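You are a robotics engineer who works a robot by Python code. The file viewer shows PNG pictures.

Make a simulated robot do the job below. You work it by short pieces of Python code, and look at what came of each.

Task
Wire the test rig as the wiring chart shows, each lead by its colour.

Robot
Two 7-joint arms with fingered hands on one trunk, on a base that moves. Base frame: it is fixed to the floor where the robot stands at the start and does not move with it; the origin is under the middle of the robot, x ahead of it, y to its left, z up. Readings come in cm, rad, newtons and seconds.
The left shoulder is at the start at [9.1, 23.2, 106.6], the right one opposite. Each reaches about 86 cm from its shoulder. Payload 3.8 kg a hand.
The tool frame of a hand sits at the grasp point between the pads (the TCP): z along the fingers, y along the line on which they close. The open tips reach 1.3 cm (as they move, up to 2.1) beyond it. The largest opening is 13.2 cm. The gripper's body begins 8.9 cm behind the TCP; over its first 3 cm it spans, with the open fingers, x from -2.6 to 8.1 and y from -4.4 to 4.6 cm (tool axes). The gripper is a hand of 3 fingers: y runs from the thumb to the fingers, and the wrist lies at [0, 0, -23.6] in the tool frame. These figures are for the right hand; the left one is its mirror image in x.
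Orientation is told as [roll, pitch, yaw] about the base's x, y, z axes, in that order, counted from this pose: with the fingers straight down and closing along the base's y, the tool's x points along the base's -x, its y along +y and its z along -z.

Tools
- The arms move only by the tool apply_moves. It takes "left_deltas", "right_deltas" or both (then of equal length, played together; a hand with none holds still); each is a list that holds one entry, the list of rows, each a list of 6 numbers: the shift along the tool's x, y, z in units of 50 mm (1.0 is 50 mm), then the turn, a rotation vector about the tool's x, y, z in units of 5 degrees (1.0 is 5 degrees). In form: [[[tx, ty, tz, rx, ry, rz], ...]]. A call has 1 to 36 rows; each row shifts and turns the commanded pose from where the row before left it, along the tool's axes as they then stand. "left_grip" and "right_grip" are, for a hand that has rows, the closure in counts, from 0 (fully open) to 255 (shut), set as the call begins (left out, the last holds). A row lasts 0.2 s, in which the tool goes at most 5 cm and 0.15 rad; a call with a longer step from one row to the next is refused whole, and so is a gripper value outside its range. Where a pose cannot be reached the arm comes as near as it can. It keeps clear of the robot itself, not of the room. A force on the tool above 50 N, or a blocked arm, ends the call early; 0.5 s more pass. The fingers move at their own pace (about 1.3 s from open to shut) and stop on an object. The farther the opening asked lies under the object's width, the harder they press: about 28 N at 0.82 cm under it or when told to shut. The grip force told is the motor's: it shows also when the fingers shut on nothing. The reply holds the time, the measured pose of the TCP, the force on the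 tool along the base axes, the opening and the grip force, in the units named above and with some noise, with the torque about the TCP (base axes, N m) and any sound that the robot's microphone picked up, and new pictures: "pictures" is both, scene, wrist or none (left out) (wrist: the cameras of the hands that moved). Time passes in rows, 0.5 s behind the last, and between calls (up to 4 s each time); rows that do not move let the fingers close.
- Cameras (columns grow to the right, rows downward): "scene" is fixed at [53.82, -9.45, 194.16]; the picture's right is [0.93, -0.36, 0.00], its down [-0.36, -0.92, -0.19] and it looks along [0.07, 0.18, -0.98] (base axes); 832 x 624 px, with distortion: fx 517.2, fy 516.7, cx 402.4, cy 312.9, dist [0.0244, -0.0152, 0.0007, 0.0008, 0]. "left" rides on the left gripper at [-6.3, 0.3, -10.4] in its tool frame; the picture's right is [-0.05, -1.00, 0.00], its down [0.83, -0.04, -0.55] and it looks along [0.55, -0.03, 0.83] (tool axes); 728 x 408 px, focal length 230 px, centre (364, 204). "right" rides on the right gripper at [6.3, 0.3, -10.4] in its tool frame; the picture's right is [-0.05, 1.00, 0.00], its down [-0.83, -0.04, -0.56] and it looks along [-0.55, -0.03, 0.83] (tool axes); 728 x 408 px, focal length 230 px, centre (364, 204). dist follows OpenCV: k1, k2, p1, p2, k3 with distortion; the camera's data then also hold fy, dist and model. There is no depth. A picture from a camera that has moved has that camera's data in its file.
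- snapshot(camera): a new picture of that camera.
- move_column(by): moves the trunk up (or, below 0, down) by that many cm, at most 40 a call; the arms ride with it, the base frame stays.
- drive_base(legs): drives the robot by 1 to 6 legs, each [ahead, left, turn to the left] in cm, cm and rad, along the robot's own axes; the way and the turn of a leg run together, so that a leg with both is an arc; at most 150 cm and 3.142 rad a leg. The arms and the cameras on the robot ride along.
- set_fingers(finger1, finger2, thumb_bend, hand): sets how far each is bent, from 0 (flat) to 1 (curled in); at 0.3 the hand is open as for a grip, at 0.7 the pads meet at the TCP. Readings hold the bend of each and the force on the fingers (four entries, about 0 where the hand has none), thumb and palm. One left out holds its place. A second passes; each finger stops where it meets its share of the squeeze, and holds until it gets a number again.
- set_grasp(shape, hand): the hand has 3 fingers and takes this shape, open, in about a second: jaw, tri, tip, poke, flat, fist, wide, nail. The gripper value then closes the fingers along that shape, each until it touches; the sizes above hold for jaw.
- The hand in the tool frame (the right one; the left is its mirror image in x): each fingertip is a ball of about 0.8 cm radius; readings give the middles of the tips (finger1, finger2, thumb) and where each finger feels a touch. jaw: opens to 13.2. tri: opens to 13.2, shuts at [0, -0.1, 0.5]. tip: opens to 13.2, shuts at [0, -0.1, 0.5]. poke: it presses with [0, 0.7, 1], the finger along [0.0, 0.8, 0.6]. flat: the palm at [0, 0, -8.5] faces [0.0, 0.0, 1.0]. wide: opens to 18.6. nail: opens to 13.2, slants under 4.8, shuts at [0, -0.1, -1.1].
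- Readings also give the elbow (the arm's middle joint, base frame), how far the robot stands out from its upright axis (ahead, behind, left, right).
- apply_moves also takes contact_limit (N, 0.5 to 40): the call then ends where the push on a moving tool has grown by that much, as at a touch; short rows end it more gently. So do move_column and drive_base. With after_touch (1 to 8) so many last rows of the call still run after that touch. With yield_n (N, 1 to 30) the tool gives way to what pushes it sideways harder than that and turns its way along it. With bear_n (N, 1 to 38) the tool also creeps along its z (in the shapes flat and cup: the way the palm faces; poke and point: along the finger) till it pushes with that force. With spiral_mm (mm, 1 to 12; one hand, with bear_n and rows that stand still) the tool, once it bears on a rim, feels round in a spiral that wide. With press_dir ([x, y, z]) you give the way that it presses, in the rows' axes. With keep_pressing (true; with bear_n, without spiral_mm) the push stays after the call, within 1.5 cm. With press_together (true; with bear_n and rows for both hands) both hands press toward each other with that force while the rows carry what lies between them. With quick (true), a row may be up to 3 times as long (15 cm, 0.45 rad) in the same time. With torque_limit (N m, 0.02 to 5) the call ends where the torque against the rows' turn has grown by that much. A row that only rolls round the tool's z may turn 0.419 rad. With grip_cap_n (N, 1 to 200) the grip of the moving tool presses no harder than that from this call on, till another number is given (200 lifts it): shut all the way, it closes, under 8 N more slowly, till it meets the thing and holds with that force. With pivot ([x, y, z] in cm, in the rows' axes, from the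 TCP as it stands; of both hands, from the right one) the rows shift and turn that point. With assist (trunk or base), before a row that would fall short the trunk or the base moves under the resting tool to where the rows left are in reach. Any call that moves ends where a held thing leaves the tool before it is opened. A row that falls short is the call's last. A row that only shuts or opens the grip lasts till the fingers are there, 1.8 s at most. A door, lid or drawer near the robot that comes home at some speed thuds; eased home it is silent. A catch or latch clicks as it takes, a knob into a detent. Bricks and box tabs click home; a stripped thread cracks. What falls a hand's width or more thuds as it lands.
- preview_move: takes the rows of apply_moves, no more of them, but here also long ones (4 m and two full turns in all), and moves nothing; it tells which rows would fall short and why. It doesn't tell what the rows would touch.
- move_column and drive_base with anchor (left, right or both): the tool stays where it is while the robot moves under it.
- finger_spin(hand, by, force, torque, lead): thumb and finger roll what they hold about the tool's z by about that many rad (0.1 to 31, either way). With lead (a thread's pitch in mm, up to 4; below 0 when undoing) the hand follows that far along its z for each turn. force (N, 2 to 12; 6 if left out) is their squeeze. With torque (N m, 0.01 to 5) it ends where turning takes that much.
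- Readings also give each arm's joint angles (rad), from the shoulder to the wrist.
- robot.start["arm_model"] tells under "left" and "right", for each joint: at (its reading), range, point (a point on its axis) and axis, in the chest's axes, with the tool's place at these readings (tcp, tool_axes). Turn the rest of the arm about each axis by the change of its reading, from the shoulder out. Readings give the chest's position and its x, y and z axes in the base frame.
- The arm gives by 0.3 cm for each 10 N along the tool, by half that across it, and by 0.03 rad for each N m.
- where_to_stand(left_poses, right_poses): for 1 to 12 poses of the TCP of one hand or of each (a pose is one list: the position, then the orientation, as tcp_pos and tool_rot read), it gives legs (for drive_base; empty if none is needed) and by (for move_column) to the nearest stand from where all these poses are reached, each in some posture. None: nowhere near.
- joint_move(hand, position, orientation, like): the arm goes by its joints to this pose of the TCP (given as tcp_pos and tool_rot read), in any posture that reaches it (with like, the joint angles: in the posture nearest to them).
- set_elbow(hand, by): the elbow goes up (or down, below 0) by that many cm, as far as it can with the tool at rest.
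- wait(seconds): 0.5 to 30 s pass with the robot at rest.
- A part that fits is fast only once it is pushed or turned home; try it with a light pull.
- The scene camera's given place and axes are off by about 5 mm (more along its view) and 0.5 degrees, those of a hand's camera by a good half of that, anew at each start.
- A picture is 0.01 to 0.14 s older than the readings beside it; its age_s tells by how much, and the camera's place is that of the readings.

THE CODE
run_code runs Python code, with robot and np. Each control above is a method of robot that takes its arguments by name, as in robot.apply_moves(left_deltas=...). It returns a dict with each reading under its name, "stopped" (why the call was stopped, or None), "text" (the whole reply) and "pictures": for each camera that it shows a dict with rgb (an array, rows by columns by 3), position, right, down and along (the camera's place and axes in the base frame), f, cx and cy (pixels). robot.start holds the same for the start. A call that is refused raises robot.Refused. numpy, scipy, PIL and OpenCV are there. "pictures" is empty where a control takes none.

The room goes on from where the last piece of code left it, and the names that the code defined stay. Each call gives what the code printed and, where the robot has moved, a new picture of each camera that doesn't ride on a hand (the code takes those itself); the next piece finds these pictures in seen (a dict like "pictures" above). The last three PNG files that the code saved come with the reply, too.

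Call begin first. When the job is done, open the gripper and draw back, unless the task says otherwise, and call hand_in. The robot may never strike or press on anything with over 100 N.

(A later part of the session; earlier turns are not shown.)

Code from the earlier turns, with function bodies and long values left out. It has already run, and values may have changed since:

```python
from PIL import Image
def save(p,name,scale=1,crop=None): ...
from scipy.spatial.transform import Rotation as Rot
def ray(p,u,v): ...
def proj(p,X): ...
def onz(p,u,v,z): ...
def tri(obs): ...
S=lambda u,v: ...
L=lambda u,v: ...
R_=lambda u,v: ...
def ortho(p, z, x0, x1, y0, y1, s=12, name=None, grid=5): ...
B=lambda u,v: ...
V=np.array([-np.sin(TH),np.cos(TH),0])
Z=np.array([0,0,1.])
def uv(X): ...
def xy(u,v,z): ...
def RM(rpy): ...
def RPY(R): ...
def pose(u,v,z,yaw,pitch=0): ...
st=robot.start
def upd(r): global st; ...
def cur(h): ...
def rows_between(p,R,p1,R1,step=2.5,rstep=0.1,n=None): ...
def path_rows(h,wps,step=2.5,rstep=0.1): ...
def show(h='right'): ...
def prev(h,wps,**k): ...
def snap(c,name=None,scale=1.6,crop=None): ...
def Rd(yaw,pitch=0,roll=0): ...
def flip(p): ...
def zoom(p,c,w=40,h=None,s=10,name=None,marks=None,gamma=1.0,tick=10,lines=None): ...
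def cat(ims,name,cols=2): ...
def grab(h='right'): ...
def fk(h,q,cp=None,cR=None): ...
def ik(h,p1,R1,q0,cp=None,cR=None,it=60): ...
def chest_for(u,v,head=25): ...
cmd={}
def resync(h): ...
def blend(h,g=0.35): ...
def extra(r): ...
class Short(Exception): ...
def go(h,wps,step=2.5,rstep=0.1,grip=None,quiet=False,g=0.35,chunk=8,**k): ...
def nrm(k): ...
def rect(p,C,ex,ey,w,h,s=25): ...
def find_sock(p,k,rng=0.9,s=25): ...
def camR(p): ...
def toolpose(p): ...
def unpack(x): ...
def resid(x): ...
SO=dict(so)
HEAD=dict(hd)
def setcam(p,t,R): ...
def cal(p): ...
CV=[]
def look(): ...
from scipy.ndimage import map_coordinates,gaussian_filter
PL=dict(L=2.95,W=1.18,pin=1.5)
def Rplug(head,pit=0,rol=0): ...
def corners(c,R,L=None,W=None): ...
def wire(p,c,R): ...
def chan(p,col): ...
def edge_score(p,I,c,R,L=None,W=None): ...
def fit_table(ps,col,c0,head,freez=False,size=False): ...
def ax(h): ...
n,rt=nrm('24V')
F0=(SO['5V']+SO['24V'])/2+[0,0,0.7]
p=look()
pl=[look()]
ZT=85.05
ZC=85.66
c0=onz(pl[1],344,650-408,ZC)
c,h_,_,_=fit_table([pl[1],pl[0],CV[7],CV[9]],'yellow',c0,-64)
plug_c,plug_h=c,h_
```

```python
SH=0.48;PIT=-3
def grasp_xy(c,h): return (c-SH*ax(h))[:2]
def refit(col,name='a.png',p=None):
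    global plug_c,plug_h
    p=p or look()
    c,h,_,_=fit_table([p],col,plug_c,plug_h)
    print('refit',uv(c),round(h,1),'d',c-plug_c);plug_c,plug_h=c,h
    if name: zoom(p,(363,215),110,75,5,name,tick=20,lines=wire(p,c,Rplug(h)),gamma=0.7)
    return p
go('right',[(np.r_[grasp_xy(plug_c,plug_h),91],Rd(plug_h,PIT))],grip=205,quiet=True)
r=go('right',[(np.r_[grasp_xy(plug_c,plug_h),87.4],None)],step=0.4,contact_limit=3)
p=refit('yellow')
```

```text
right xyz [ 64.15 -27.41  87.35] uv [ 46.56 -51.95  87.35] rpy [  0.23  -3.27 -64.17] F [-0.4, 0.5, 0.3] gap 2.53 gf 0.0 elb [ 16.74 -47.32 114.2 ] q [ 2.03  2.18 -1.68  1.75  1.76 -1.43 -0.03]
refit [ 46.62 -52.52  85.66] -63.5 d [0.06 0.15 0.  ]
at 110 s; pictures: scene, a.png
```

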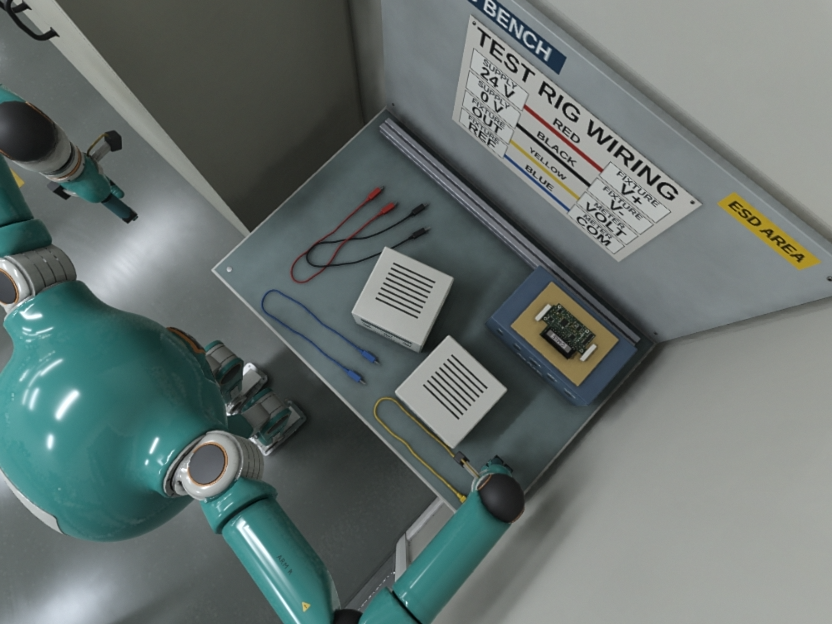

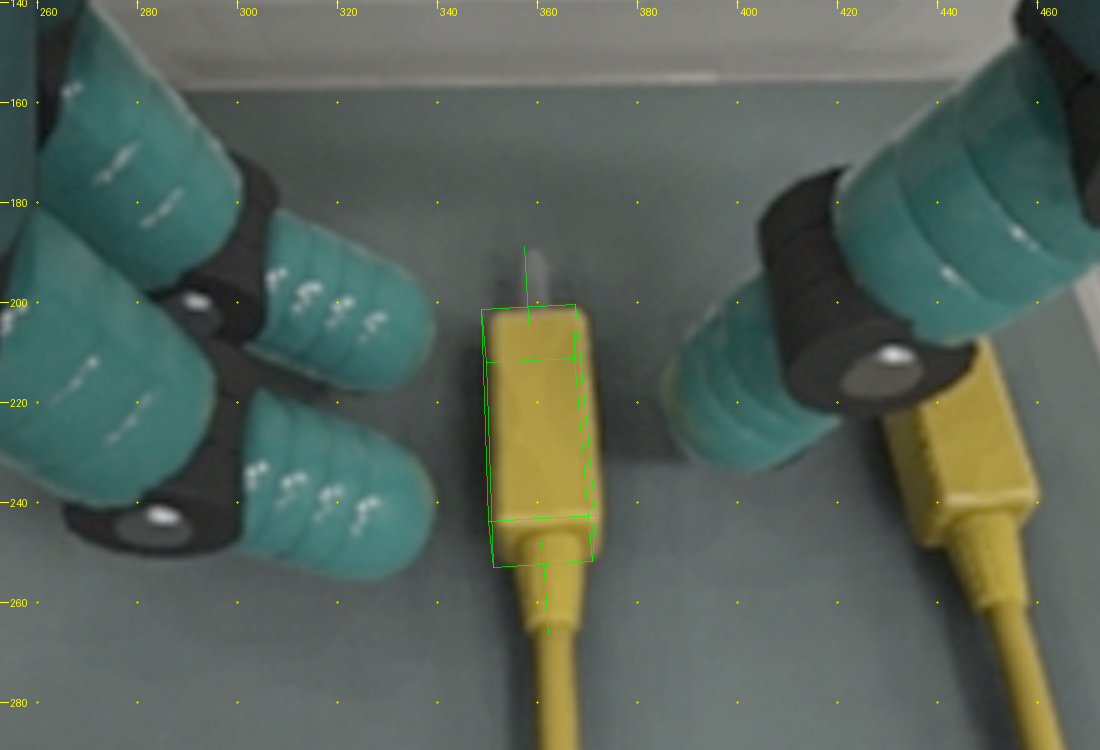

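```python
from scipy.ndimage import shift as ndshift
def chan(p,col):
    a=p['rgb'].astype(float);r,g,b=a[...,0],a[...,1],a[...,2];s=r+g+b+30
    I={'blue':(b-(r+g)/2)/s*3,'yellow':((r+g)/2-b)/s*3,'red':(r-(g+b)/2)/s*3,'black':-np.log(s)}[col]
    if col!='black': I=ndshift(I,(0.3,1.2),order=1,mode='nearest')
    return gaussian_filter(I,0.5)
refit('yellow',None,p)
def hold(n=2,**k):
    r=upd(robot.apply_moves(right_deltas=[[[0]*6]*n],**k));e=extra(r)
    if e:print(e)
    return r
def fing(): print('gap',st['right_finger_gap'],'gf',st['right_grasp_force'],'ff',st['right_finger forces'],'tips',st['right_fingertips'],'touch',st.get('right_touch'),'F',st.get('right_mean force',st['right_wrist_force']))
def descend_and_close():
    go('right',[(np.r_[grasp_xy(plug_c,plug_h),87.0],Rd(plug_h,PIT))],step=0.3,quiet=True)
    r=go('right',[(cmd['right'][0]-[0,0,0.9],None)],step=0.06,contact_limit=2.0)
    fing()
    hold(1,right_grip=255,grip_cap_n=5);fing()
    hold(3,right_grip=255,grip_cap_n=200);fing()
descend_and_close()
p=look();zoom(p,(363,215),110,75,5,'a.png',tick=20,gamma=0.7)
```

```text
refit [ 46.54 -52.5   85.66] -64.7 d [-0.09 -0.01  0.  ]
STOPPED: stopped in row 13 (right hand): the force on the tool changed by as much as was asked; the commanded pose now lies on the row's line, as far along as the tool got
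["stopped in row 13 (right hand): the force on the tool changed by as much as was asked; the commanded pose now lies on the row's line, as far along as the tool got"]
right xyz [ 64.13 -27.46  86.55] uv [ 46.52 -51.99  86.55] rpy [ -0.11  -2.81 -64.63] F [-1.6, -0.3, 1.3] gap 2.49 gf 0.0 elb [ 17.15 -47.22 114.32] q [ 2.02  2.17 -1.7   1.74  1.77 -1.41 -0.03]
gap 2.49 gf 0.0 ff [1.6, 0.0, 0.0, 0.1, 0.1, 0.1] tips [[1.25, 2.0, 0.48], [-1.16, 2.02, 0.46], [-0.03, -2.2, 0.42]] touch [[1.51, 1.99, 1.46], None, None] F [-1.6, -0.3, 1.3]
gap 0.69 gf 5.2 ff [4.4, 2.8, 0.0, 0.1, 4.9, 0.1] tips [[1.23, 1.32, 0.55], [-1.28, 1.23, 0.6], [0.06, -1.33, 0.43]] touch [[1.29, 0.96, 1.05], [-1.16, 0.64, 0.48], [0.01, -0.62, 0.36]] F [0.96, 0.45, 2.32]
gap 0.72 gf 27.9 ff [13.9, 13.3, 0.0, 0.0, 25.7, 0.0] tips [[1.17, 1.25, 0.45], [-1.21, 1.15, 0.5], [-0.06, -1.08, 0.34]] touch [[1.01, 0.76, 0.59], [-1.12, 0.61, 0.54], [-0.02, -0.5, 0.39]] F [0.91, 0.58, 1.53]
at 116 s; pictures: scene, a.png
```

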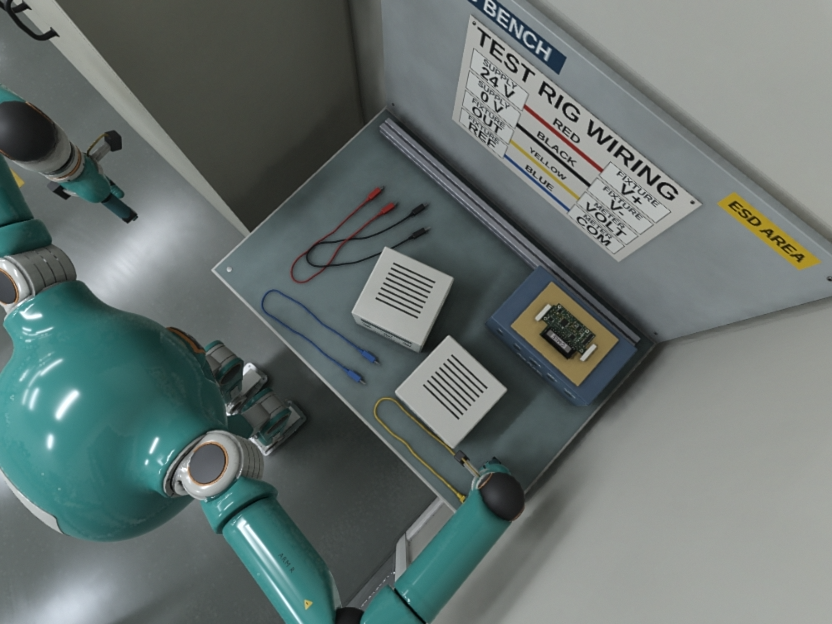

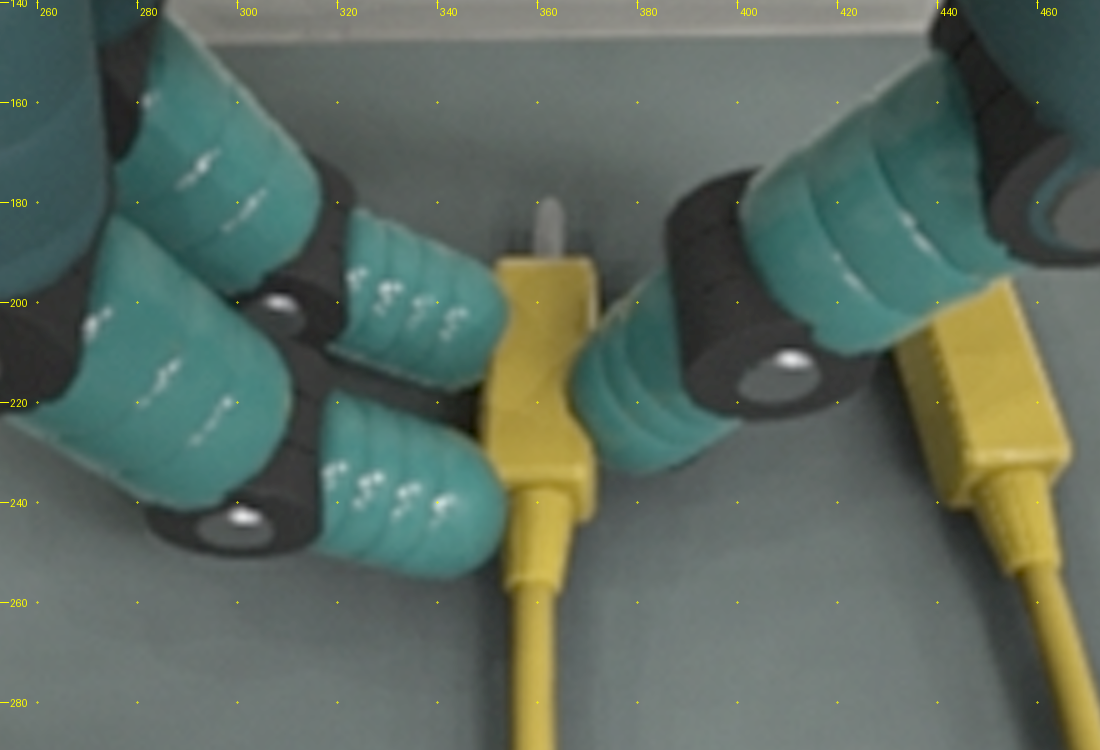

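```python
def intool(p,X): return p['Rt'].T@(np.array(X)-p['t'])
pg=p
tip=onz(pg,362.3,179.3,ZC);rel=onz(pg,359.3,257,ZC)
fr=onz(pg,361.2,191.3,ZC+0.55);re=onz(pg,360,235,ZC+0.55)
for n_,X in [('tip',tip),('relief',rel),('front',fr),('rear',re)]:print(n_,intool(pg,X),uv(X))
print('head',np.degrees(np.arctan2(*(tip-rel)[1::-1])),np.degrees(RPY(pg['Rt'])))
go('right',[(cmd['right'][0]+[0,0,3]-0.3*V,None)],step=0.6);fing()
p=look();cat([zoom(pg,(361,218),30,50,10,gamma=0.7),zoom(p,(361,218),30,50,10,gamma=0.7)],'a.png')
```

```text
tip [-3.48 -0.24  1.08] [ 46.34 -55.55  85.66]
relief [1.96 0.18 0.82] [ 46.72 -50.1   85.66]
front [-2.04 -0.11  0.46] [ 46.47 -54.07  86.21]
rear [0.94 0.09 0.32] [ 46.64 -51.09  86.21]
head -68.99492218937068 [ -0.12  -2.77 -64.62]
right xyz [ 64.15 -27.8   89.5 ] uv [ 46.39 -52.31  89.5 ] rpy [ -0.11  -2.81 -64.63] F [-0.2, 0.3, -0.3] gap 0.7 gf 19.8 elb [ 16.94 -47.   114.48] q [ 2.03  2.18 -1.62  1.72  1.78 -1.5  -0.04]
gap 0.7 gf 19.8 ff [9.4, 10.0, 0.0, 0.0, 19.4, 0.1] tips [[1.17, 1.3, 0.53], [-1.21, 1.15, 0.5], [0.01, -1.18, 0.34]] touch [[1.03, 0.82, 0.52], [-1.1, 0.57, 0.51], [-0.03, -0.51, 0.4]] F [-0.2, 0.3, -0.3]
at 117 s; pictures: scene, a.png
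```

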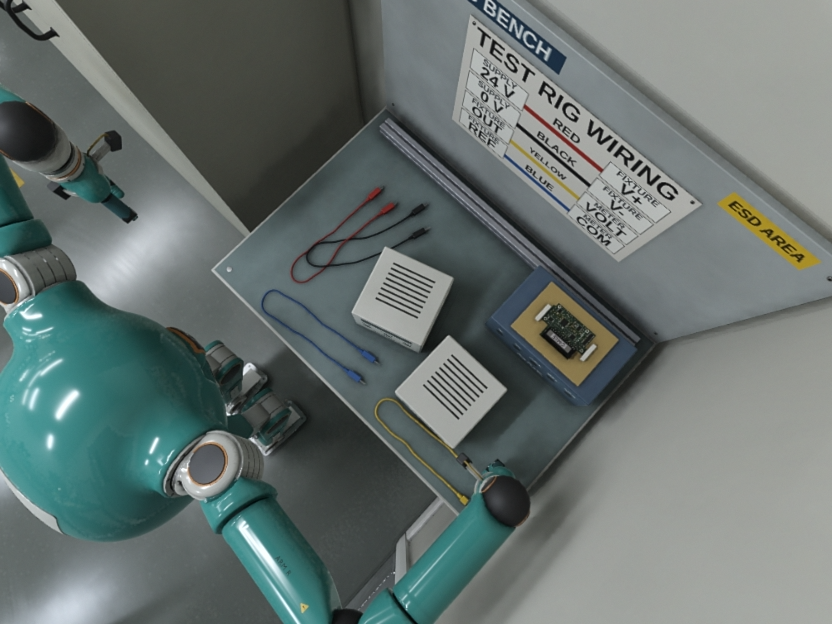

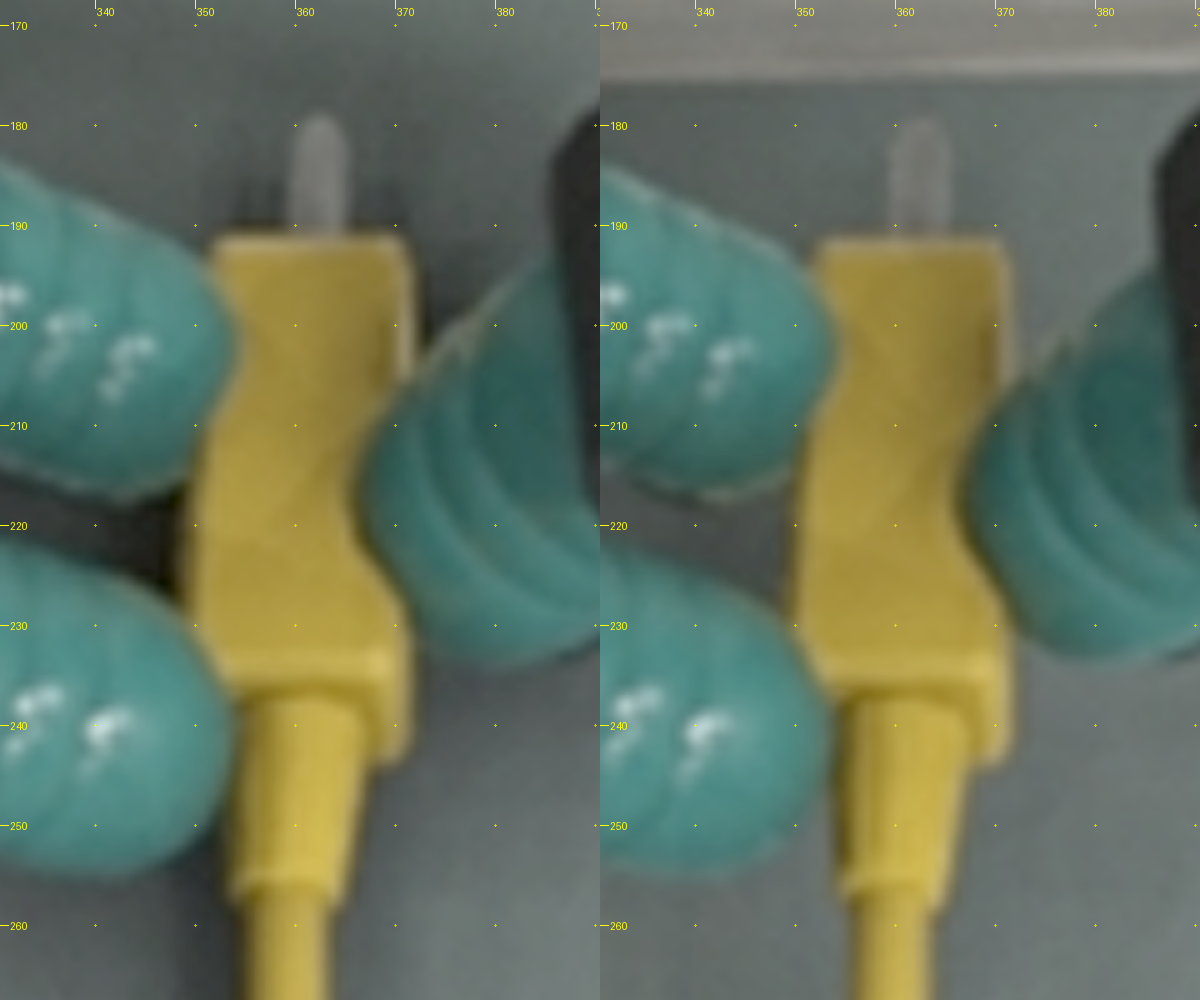

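```python
def set_inhand(pg,tip_px,rel_px):
    global TIP,AXT
    TIP=intool(pg,onz(pg,*tip_px,ZC));r_=intool(pg,onz(pg,*rel_px,ZC));AXT=(TIP-r_)/np.linalg.norm(TIP-r_)
    print('TIP',TIP,'AXT',AXT*100)
set_inhand(pg,(362.3,179.3),(359.3,257))
def ins_R(k):
    n,_=nrm(k);R=Rd(HEAD[k],PIT);a=R@AXT;w=np.cross(a,n)
    return Rot.from_rotvec(w/np.linalg.norm(w)*np.arcsin(np.linalg.norm(w))).as_matrix()@R
def ins_p(k,d,R=None):
    R=ins_R(k) if R is None else R
    return SO[k]-d*nrm(k)[0]-R@TIP
def status(k,name='a.png',p=None):
    p=p or look();n,rt=nrm(k);tw=p['t']+p['Rt']@TIP;e=tw-SO[k]
    print('tip rel socket (in,right,up)',np.array([e@n,e@rt,e[2]]))
    for kk in SO:
        if HEAD[kk]==HEAD[k]:
            f=find_sock(p,kk,0.6)
            if f and f[1]>0.85:print('  ',kk,round(f[1],2),'seen offset right,up',np.array([(f[2]-SO[kk])@rt,(f[2]-SO[kk])[2]]))
    if name:
        cat([Image.fromarray(p['rgb']).resize((1092,612)),zoom(p,(361,195),91,55,6,marks=proj(p,[tw,SO[k]]),gamma=0.6)],name,1)
    return p
k='OUT';R=ins_R(k);print(np.degrees(RPY(R)),uv(ins_p(k,2)))
go('right',[(xy(48,-52.3,93),None),(xy(56,-51.5,93),Rd(-10,-3)),(ins_p(k,4)+[0,0,1.5],R),(ins_p(k,2),R)],step=1.5,rstep=0.08)
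fing();p=status(k)
```

```text
TIP [-3.48 -0.24  1.08] AXT [-99.59  -7.62   4.84]
[ 0.01 -2.78 28.97] [ 65.19 -52.92  90.07]
right xyz [ 81.54 -20.33  90.05] uv [ 65.31 -52.89  90.05] rpy [-0.11 -2.86 28.82] F [-0.4, 0.2, -0.4] gap 0.72 gf 19.8 elb [ 35.89 -42.94 112.59] q [ 1.99  1.57 -1.56  0.89  1.86 -1.54 -1.88]
gap 0.72 gf 19.8 ff [9.1, 10.5, 0.0, 0.0, 19.6, 0.0] tips [[1.17, 1.16, 0.55], [-1.21, 1.15, 0.5], [0.01, -1.18, 0.34]] touch [[1.07, 0.74, 0.47], [-1.05, 0.58, 0.55], [-0.1, -0.56, 0.42]] F [-0.4, 0.2, -0.4]
tip rel socket (in,right,up) [-1.96 -0.03  0.  ]
   V- 0.96 seen offset right,up [-0.2   0.08]
   V+ 0.96 seen offset right,up [-0.18  0.07]
   OUT 0.93 seen offset right,up [-0.11  0.06]
at 123 s; pictures: scene, a.png
```

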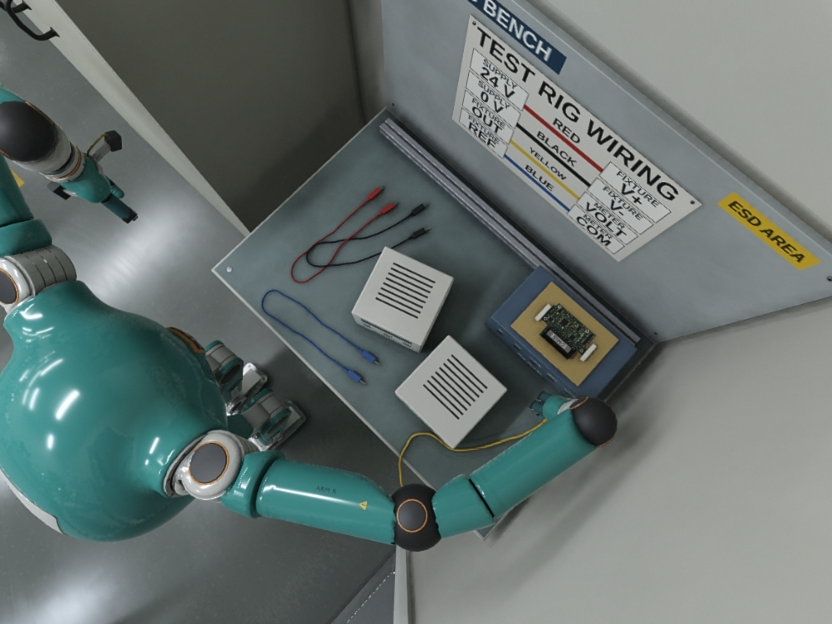

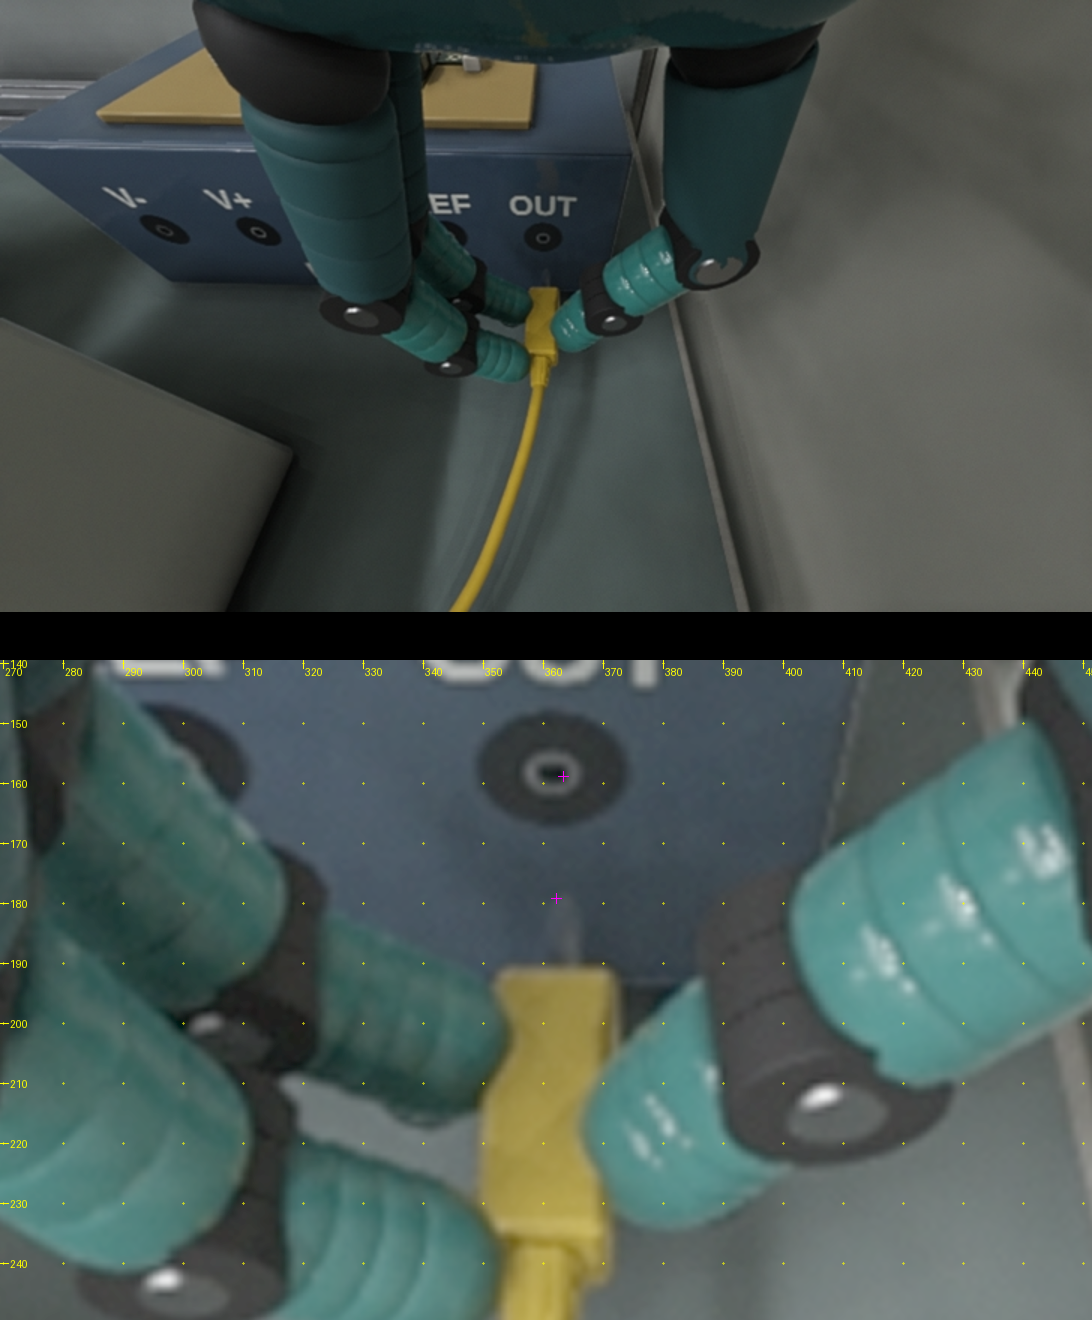

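```python
def nudge(k,i=0,r=0,u=0,**kw):
    n,rt=nrm(k);kw.setdefault('step',0.3);kw.setdefault('quiet',True);kw.setdefault('g',0)
    return go('right',[(cmd['right'][0]+i*n+r*rt+u*Z,None)],**kw)
def close_view(k,name='a.png',p=None,gamma=0.55):
    p=p or look();n,rt=nrm(k);tw=p['t']+p['Rt']@TIP;e=tw-SO[k]
    print('tip rel socket (in,right,up)',np.array([e@n,e@rt,e[2]]))
    f=find_sock(p,k,0.6)
    if f:print('  seen',round(f[1],2),np.array([(f[2]-SO[k])@rt,(f[2]-SO[k])[2]]),'px',f[0],' => move right,up',np.array([(f[2]-tw)@rt,(f[2]-tw)[2]]))
    im=zoom(p,(361,205),45,55,9,marks=proj(p,[tw,tw-(e@n)*n]),gamma=gamma)
    if name:im.save(name)
    return p
nudge(k,1.45,-0.12,0.06);fing()
p=close_view(k)
```

```text
gap 0.72 gf 20.0 ff [9.2, 10.6, 0.0, 0.0, 19.7, 0.0] tips [[1.17, 1.16, 0.55], [-1.21, 1.15, 0.5], [0.01, -1.18, 0.34]] touch [[1.01, 0.74, 0.53], [-1.18, 0.55, 0.52], [-0.08, -0.55, 0.39]] F [-0.3, 0.7, 0.0]
tip rel socket (in,right,up) [-0.48 -0.09  0.04]
  seen 0.83 [-0.1  -0.09] px [362.37 175.33]  => move right,up [-0.01 -0.12]
at 124 s; pictures: scene, a.png
```

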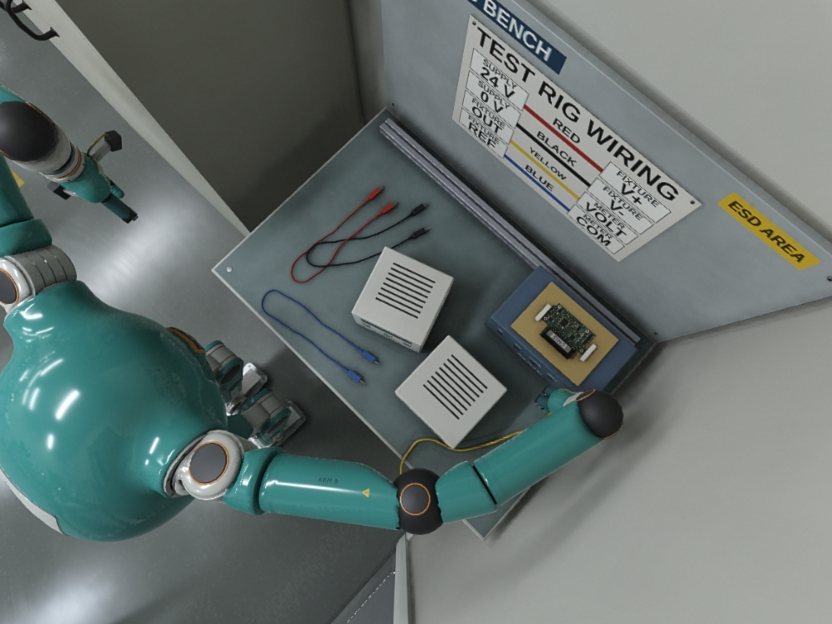

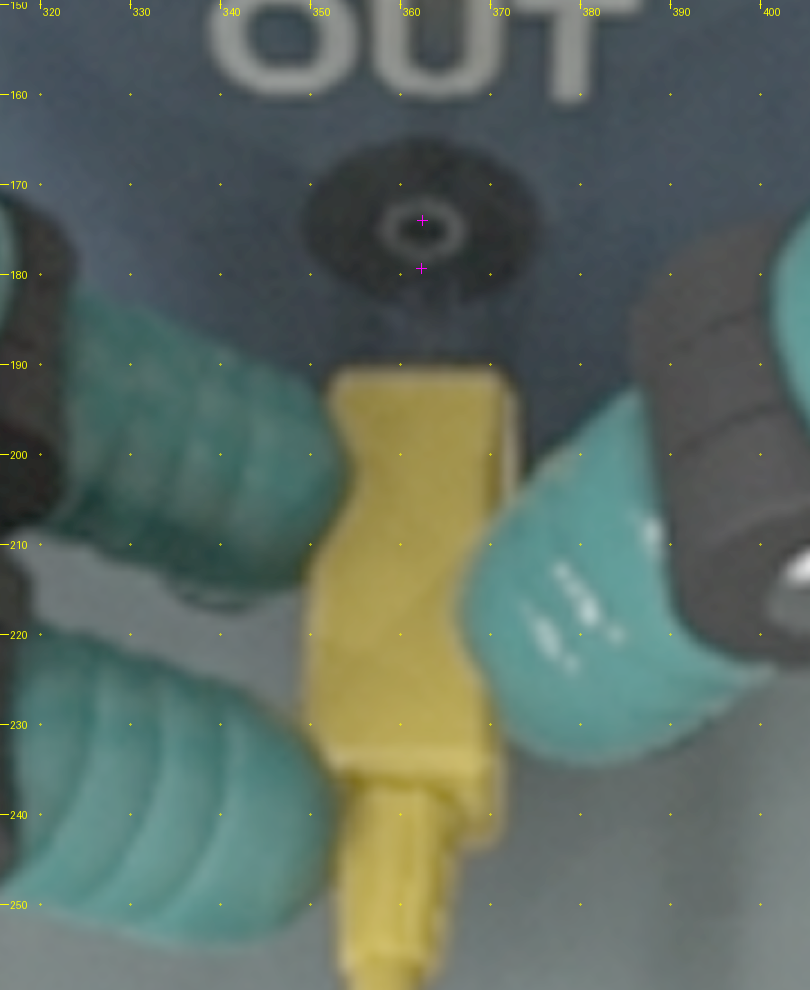

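```python
nudge(k,0,-0.06,-0.09)
r=nudge(k,1.9,step=0.08,contact_limit=3);fing()
p=close_view(k)
```

```text
STOPPED: stopped in row 14 (right hand): the force on the tool changed by as much as was asked; the commanded pose now lies on the row's line, as far along as the tool got
["stopped in row 14 (right hand): the force on the tool changed by as much as was asked; the commanded pose now lies on the row's line, as far along as the tool got"]
gap 0.72 gf 28.3 ff [13.4, 13.7, 0.0, 0.0, 25.6, 0.0] tips [[1.17, 1.16, 0.55], [-1.21, 1.15, 0.5], [0.01, -1.18, 0.34]] touch [[0.99, 0.73, 0.44], [-1.14, 0.66, 0.53], [-0.03, -0.63, 0.42]] F [-0.9, 0.3, -0.8]
tip rel socket (in,right,up) [ 0.43 -0.13 -0.01]
  seen 0.55 [-0.13  0.16] px [362.21 182.53]  => move right,up [0.01 0.16]
at 128 s; pictures: scene, a.png
```

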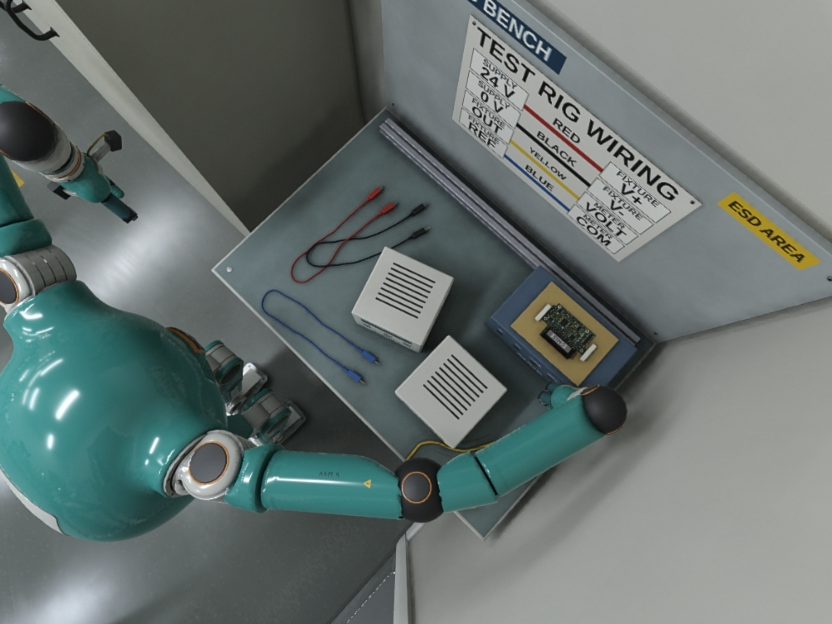

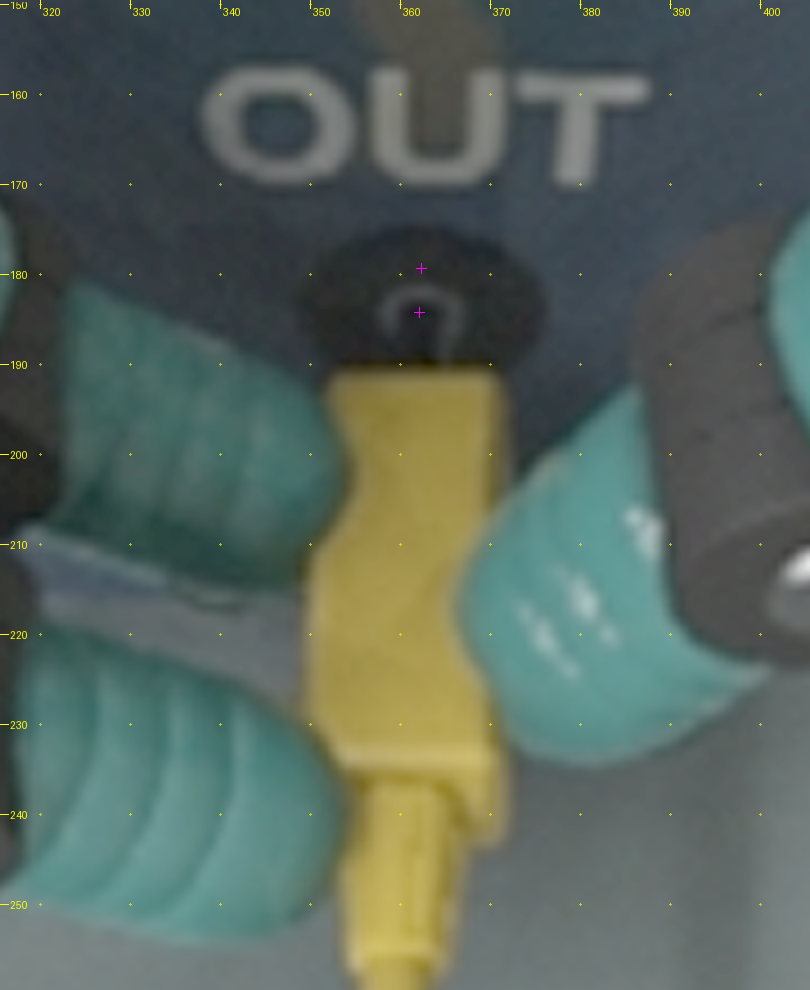

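```python
def depth(k):
    p,R=cur('right');n,rt=nrm(k);e=p+R@TIP-SO[k];return np.array([e@n,e@rt,e[2]])
def force(k):
    F=np.array(st.get('right_mean force',st['right_wrist_force']));n,rt=nrm(k);return np.array([F@n,F@rt,F[2]])
def push(k,d,hold_n=3,step=0.06,**kw):
    p,R=cmd['right'];n,_=nrm(k);rows=rows_between(p,R,p+d*n,R,step)+[[0]*6]*hold_n
    r=upd(robot.apply_moves(right_deltas=[rows],**kw));e=extra(r)
    if e:print(e)
    if r['stopped']:resync('right')
    else:cmd['right']=(p+d*n,R)
    print('depth',depth(k),'cmd',round(float((cmd['right'][0]+R@TIP-SO[k])@n),2),'F',force(k),'T',st['right_torque'],'ff',st['right_finger forces'],st.get('right_touch'))
    return r
for i in range(8):
    r=push(k,0.2)
    if r['stopped'] or force(k)[0]<-12 or extra(r):break
p=close_view(k)
```

```text
depth [ 0.46 -0.12 -0.04] cmd 0.65 F [-3.22 -1.59 -0.52] T [-0.01, 0.03, 0.07] ff [13.6, 14.0, 0.0, 0.0, 25.5, 0.1] [[0.95, 0.77, 0.56], [-1.11, 0.64, 0.47], [0.01, -0.57, 0.41]]
depth [ 0.73 -0.14 -0.07] cmd 0.85 F [-2.55 -1.14 -0.21] T [0.0, 0.02, 0.03] ff [13.8, 13.9, 0.1, 0.0, 25.9, 0.0] [[1.1, 0.64, 0.5], [-1.16, 0.65, 0.51], [0.04, -0.61, 0.48]]
depth [0.88 0.   0.02] cmd 1.05 F [-4.68 -1.32 -0.08] T [0.01, 0.05, 0.07] ff [13.9, 14.2, 0.0, 0.0, 25.9, 0.1] [[0.93, 0.69, 0.51], [-1.15, 0.53, 0.51], [0.01, -0.61, 0.35]]
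depth [ 0.91 -0.04 -0.04] cmd 1.25 F [-6.88 -1.49  0.18] T [-0.04, 0.05, 0.01] ff [14.4, 14.0, 0.0, 0.0, 26.2, 0.0] [[0.99, 0.69, 0.48], [-1.1, 0.58, 0.47], [-0.04, -0.59, 0.41]]
depth [ 1.06 -0.05  0.07] cmd 1.45 F [-9.23 -1.79  0.22] T [0.0, 0.1, 0.07] ff [14.5, 14.4, 0.0, 0.0, 25.9, 0.0] [[1.07, 0.69, 0.5], [-1.17, 0.64, 0.52], [-0.06, -0.58, 0.44]]
depth [ 1.14 -0.08 -0.02] cmd 1.65 F [-10.52  -1.82  -0.01] T [-0.04, 0.05, 0.03] ff [14.5, 14.2, 0.0, 0.0, 26.2, 0.0] [[1.02, 0.66, 0.57], [-1.11, 0.58, 0.57], [-0.06, -0.58, 0.42]]
['heard: snap']
depth [ 1.59 -0.05  0.06] cmd 1.85 F [-8.74 -1.99  0.18] T [0.01, 0.05, 0.02] ff [14.6, 14.1, 0.0, 0.0, 26.1, 0.1] [[1.07, 0.66, 0.59], [-1.13, 0.61, 0.46], [0.07, -0.6, 0.33]]
tip rel socket (in,right,up) [ 1.55 -0.06  0.06]
at 139 s; pictures: scene, a.png
```

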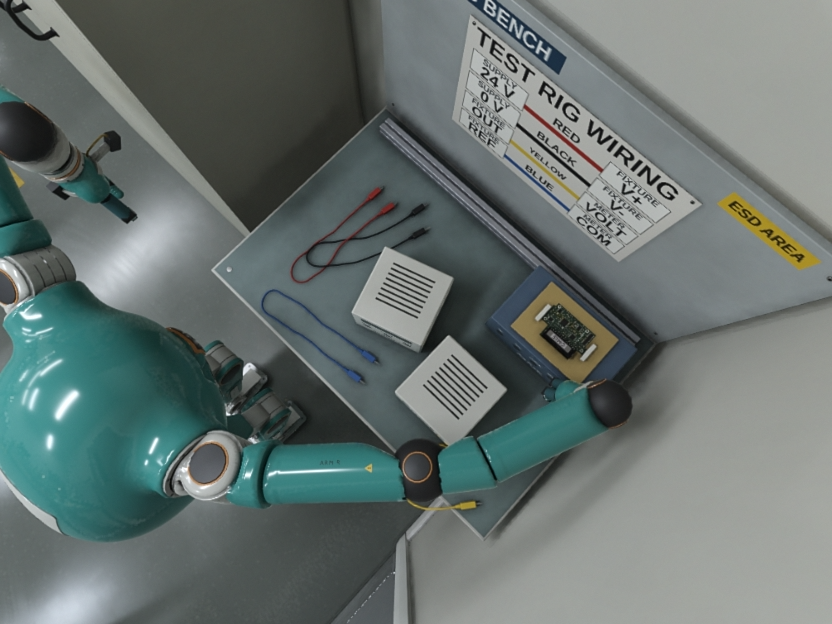

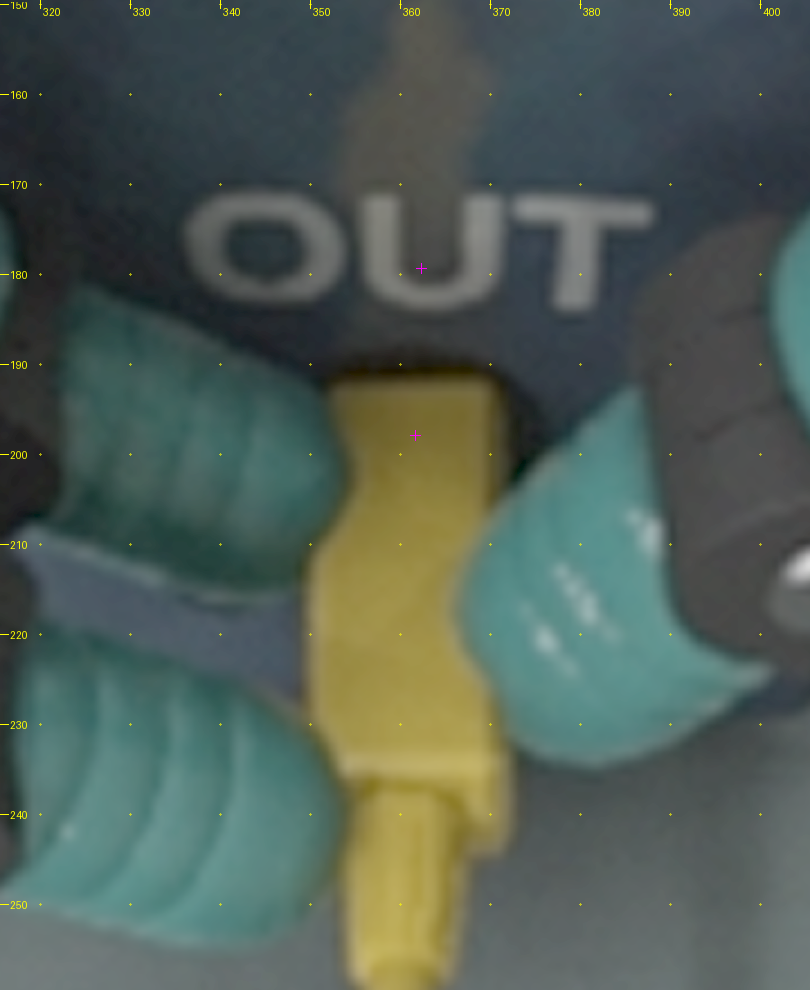

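```python
push(k,0.12)
push(k,-0.35)
for i in range(4):
    push(k,-0.08)
    if force(k)[0]>2.0:break
p=status(k,None)
```

```text
depth [ 1.61 -0.04  0.04] cmd 1.97 F [-12.01  -2.76  -0.41] T [0.01, 0.07, 0.01] ff [14.7, 14.7, 0.1, 0.1, 25.6, 0.1] [[0.93, 0.75, 0.47], [-1.1, 0.62, 0.54], [-0.02, -0.62, 0.42]]
depth [ 1.56 -0.07  0.05] cmd 1.62 F [-4.54 -0.78  0.08] T [-0.01, 0.05, 0.04] ff [14.0, 13.9, 0.0, 0.0, 26.0, 0.0] [[1.04, 0.69, 0.59], [-1.1, 0.64, 0.45], [0.0, -0.64, 0.45]]
depth [ 1.45 -0.14 -0.04] cmd 1.54 F [-2.41 -0.17 -0.66] T [-0.02, 0.06, 0.03] ff [13.0, 14.2, 0.0, 0.0, 26.6, 0.0] [[0.97, 0.64, 0.49], [-1.05, 0.42, 0.36], [0.0, -0.6, 0.38]]
depth [ 1.44 -0.17 -0.04] cmd 1.46 F [-1.08 -0.01 -0.41] T [0.0, 0.0, -0.01] ff [9.5, 10.6, 0.0, 0.0, 19.2, 0.1] [[1.0, 0.71, 0.49], [-1.14, 0.53, 0.38], [-0.03, -0.61, 0.38]]
depth [ 1.42 -0.15 -0.05] cmd 1.38 F [ 0.99 -0.62 -0.41] T [-0.01, -0.01, 0.06] ff [9.1, 10.8, 0.1, 0.0, 18.6, 0.0] [[1.0, 0.74, 0.55], [-1.16, 0.49, 0.41], [0.0, -0.58, 0.39]]
depth [ 1.28 -0.1   0.06] cmd 1.3 F [ 3.62 -0.03 -0.36] T [-0.02, -0.01, 0.04] ff [12.0, 14.1, 0.0, 0.0, 25.9, 0.1] [[0.92, 0.69, 0.52], [-1.12, 0.43, 0.44], [0.1, -0.59, 0.38]]
tip rel socket (in,right,up) [ 1.32 -0.13 -0.  ]
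   V- 0.95 seen offset right,up [-0.31 -0.1 ]
   V+ 0.95 seen offset right,up [-0.23 -0.1 ]
at 146 s; pictures: scene
```

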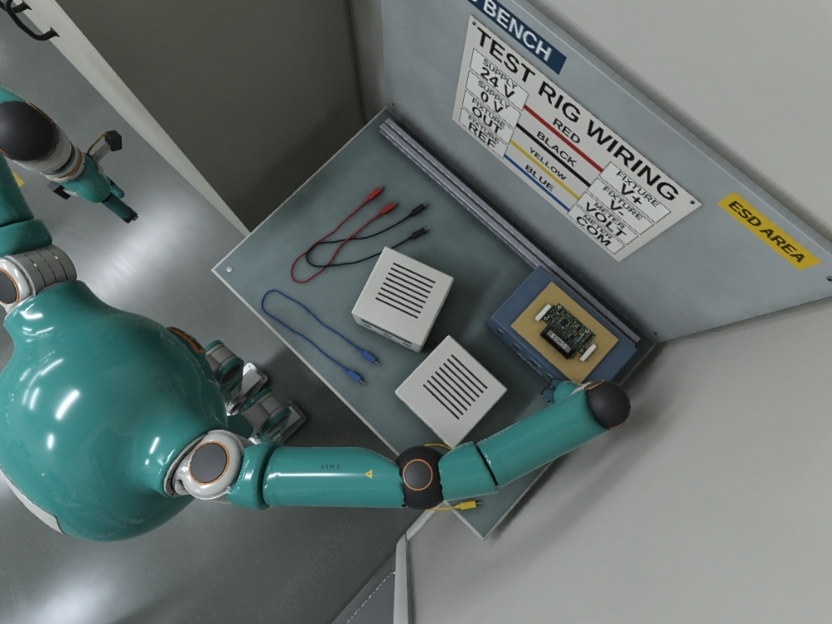

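```python
push(k,0.45);push(k,-0.3)
hold(3,right_grip=205);fing()
r=go('right',[(cmd['right'][0]+[0,0,2.0]-0.5*nrm(k)[0],None)],step=0.5)
p1=look()
r=go('right',[(cmd['right'][0]+[0,0,6.0]-3*nrm(k)[0],None),(xy(56,-50,100),Rd(0,-3))],step=1.5)
p2=look()
r=go('right',[(xy(44,-50,97),Rd(-20,-3))],step=1.5)
p3=look()
cat([Image.fromarray(q['rgb']) for q in [p1,p2,p3]],'a.png',2)
```

```text
depth [1.36 0.01 0.06] cmd 1.75 F [-7.49 -2.24 -0.97] T [0.0, 0.07, -0.03] ff [14.8, 15.0, 0.0, 0.0, 26.0, 0.0] [[1.01, 0.6, 0.51], [-1.06, 0.51, 0.41], [-0.03, -0.58, 0.43]]
depth [ 1.34 -0.02  0.06] cmd 1.45 F [-2.01 -0.72 -0.44] T [0.01, 0.01, 0.04] ff [13.8, 13.9, 0.1, 0.0, 26.9, 0.0] [[0.97, 0.78, 0.45], [-1.12, 0.49, 0.45], [0.02, -0.64, 0.5]]
gap 2.74 gf 0.1 ff [0.0, 0.0, 0.1, 0.0, 0.0, 0.0] tips [[1.19, 2.03, 0.54], [-1.24, 2.16, 0.49], [0.05, -2.22, 0.37]] touch None F [-0.75, -0.43, 0.12]
right xyz [ 84.1  -19.16  92.11] uv [ 68.12 -52.91  92.11] rpy [-0.11 -3.09 28.76] F [-0.3, -0.1, 0.5] gap 2.74 gf 0.0 elb [ 40.36 -40.01 112.2 ] q [ 2.03  1.4  -1.52  0.6   1.81 -1.62 -1.99]
right xyz [ 71.78 -21.6  100.06] uv [ 55.93 -49.91 100.06] rpy [-0.52 -2.98 -0.17] F [0.0, 0.4, -0.2] gap 2.74 gf 0.0 elb [ 26.5  -46.11 115.2 ] q [ 2.16  1.87 -1.42  1.36  1.76 -1.8  -1.15]
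right xyz [ 60.99 -26.73  97.16] uv [ 43.98 -50.    97.16] rpy [  0.    -3.09 -19.71] F [-0.4, 0.1, 0.6] gap 2.74 gf 0.1 elb [ 14.4  -46.81 113.22] q [ 2.21  2.26 -1.49  1.79  1.79 -1.76 -0.77]
at 158 s; pictures: scene, a.png
```

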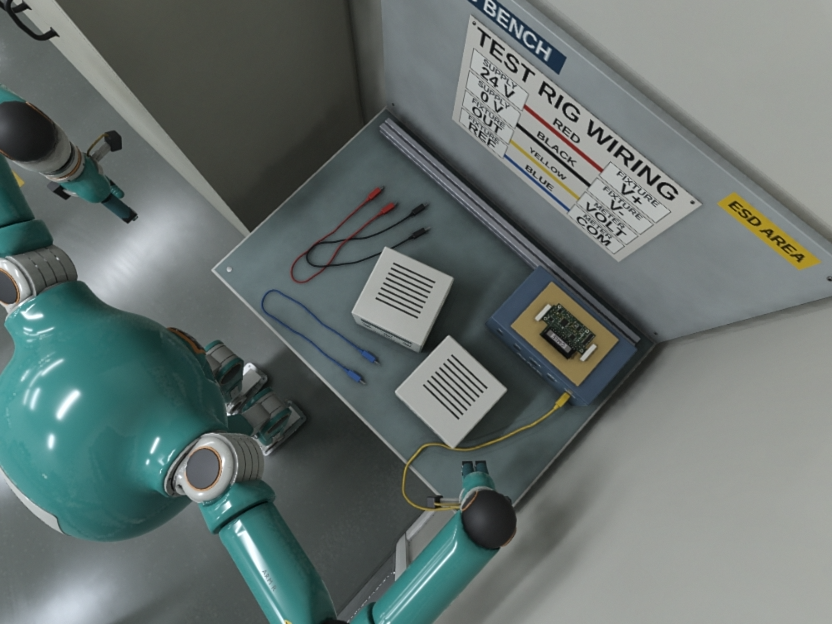

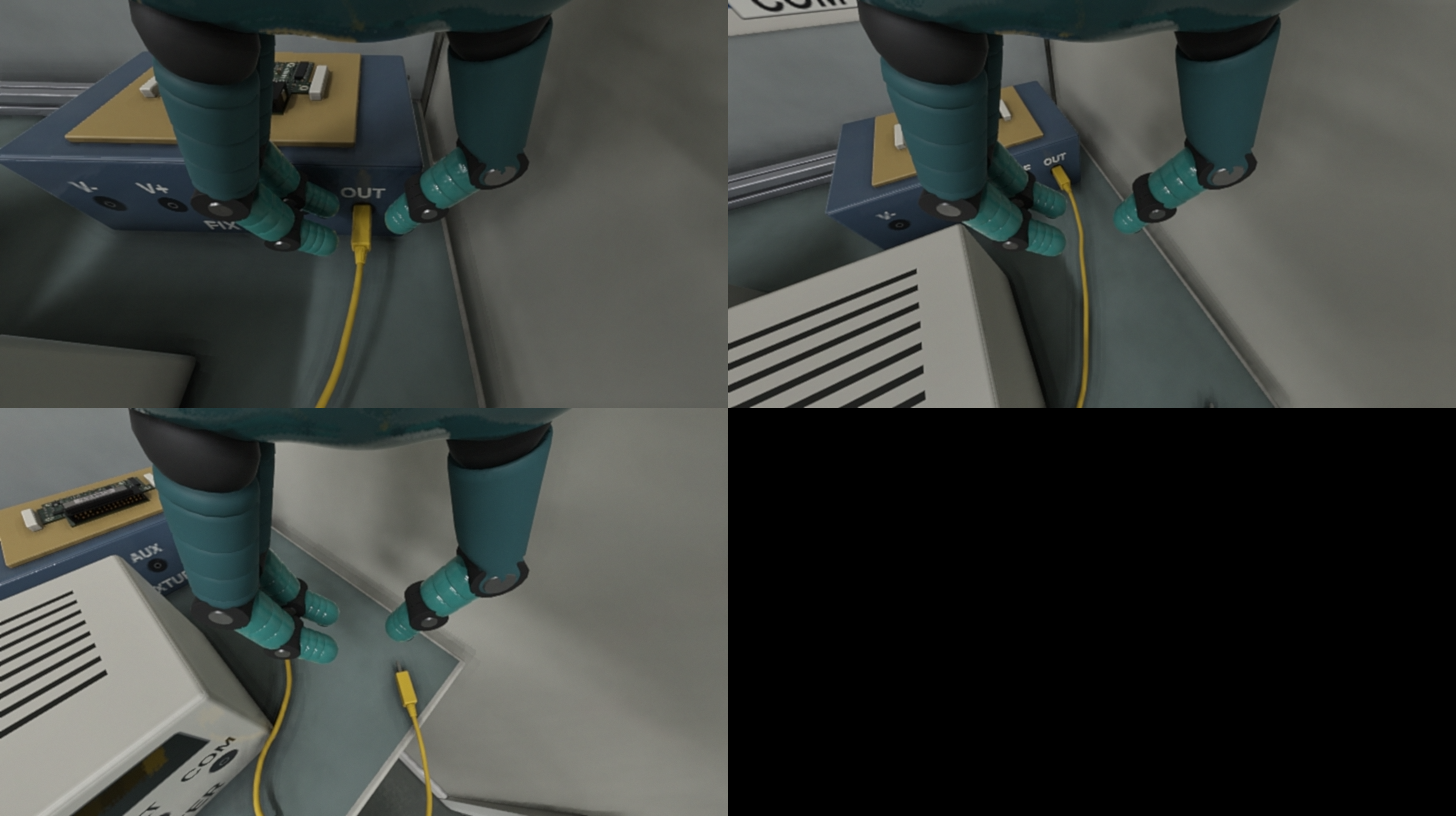

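```python
def seated_pose(k,gap=0):
    n,_=nrm(k);return SO[k]-n*(PL['L']/2+gap),Rplug(HEAD[k])
def disc(p,k):
    n,rt=nrm(k);a=np.linspace(0,2*np.pi,25);q=proj(p,SO[k]+0.85*(np.cos(a)[:,None]*rt+np.sin(a)[:,None]*Z));return list(zip(q[:-1],q[1:]))
c_,R_p=seated_pose('OUT')
cat([zoom(p,(361,205),35,55,9,gamma=0.55),zoom(p1,proj(p1,c_)[0],35,55,9,gamma=0.55,lines=wire(p1,c_,R_p)+disc(p1,'OUT'))],'a.png')
for q in [p,p1]:
  for kk in ['V-','V+']:
    f=find_sock(q,kk,0.6);print(kk,f[1],uv(f[2]-SO[kk]))
```

```text
V- 0.9454629421234131 [ 0.    0.31 -0.1 ]
V+ 0.946763813495636 [ 0.    0.23 -0.1 ]
V- 0.9530947804450989 [0.   0.09 0.02]
V+ 0.9664509296417236 [0.   0.06 0.  ]
at 158 s; pictures: a.png
```

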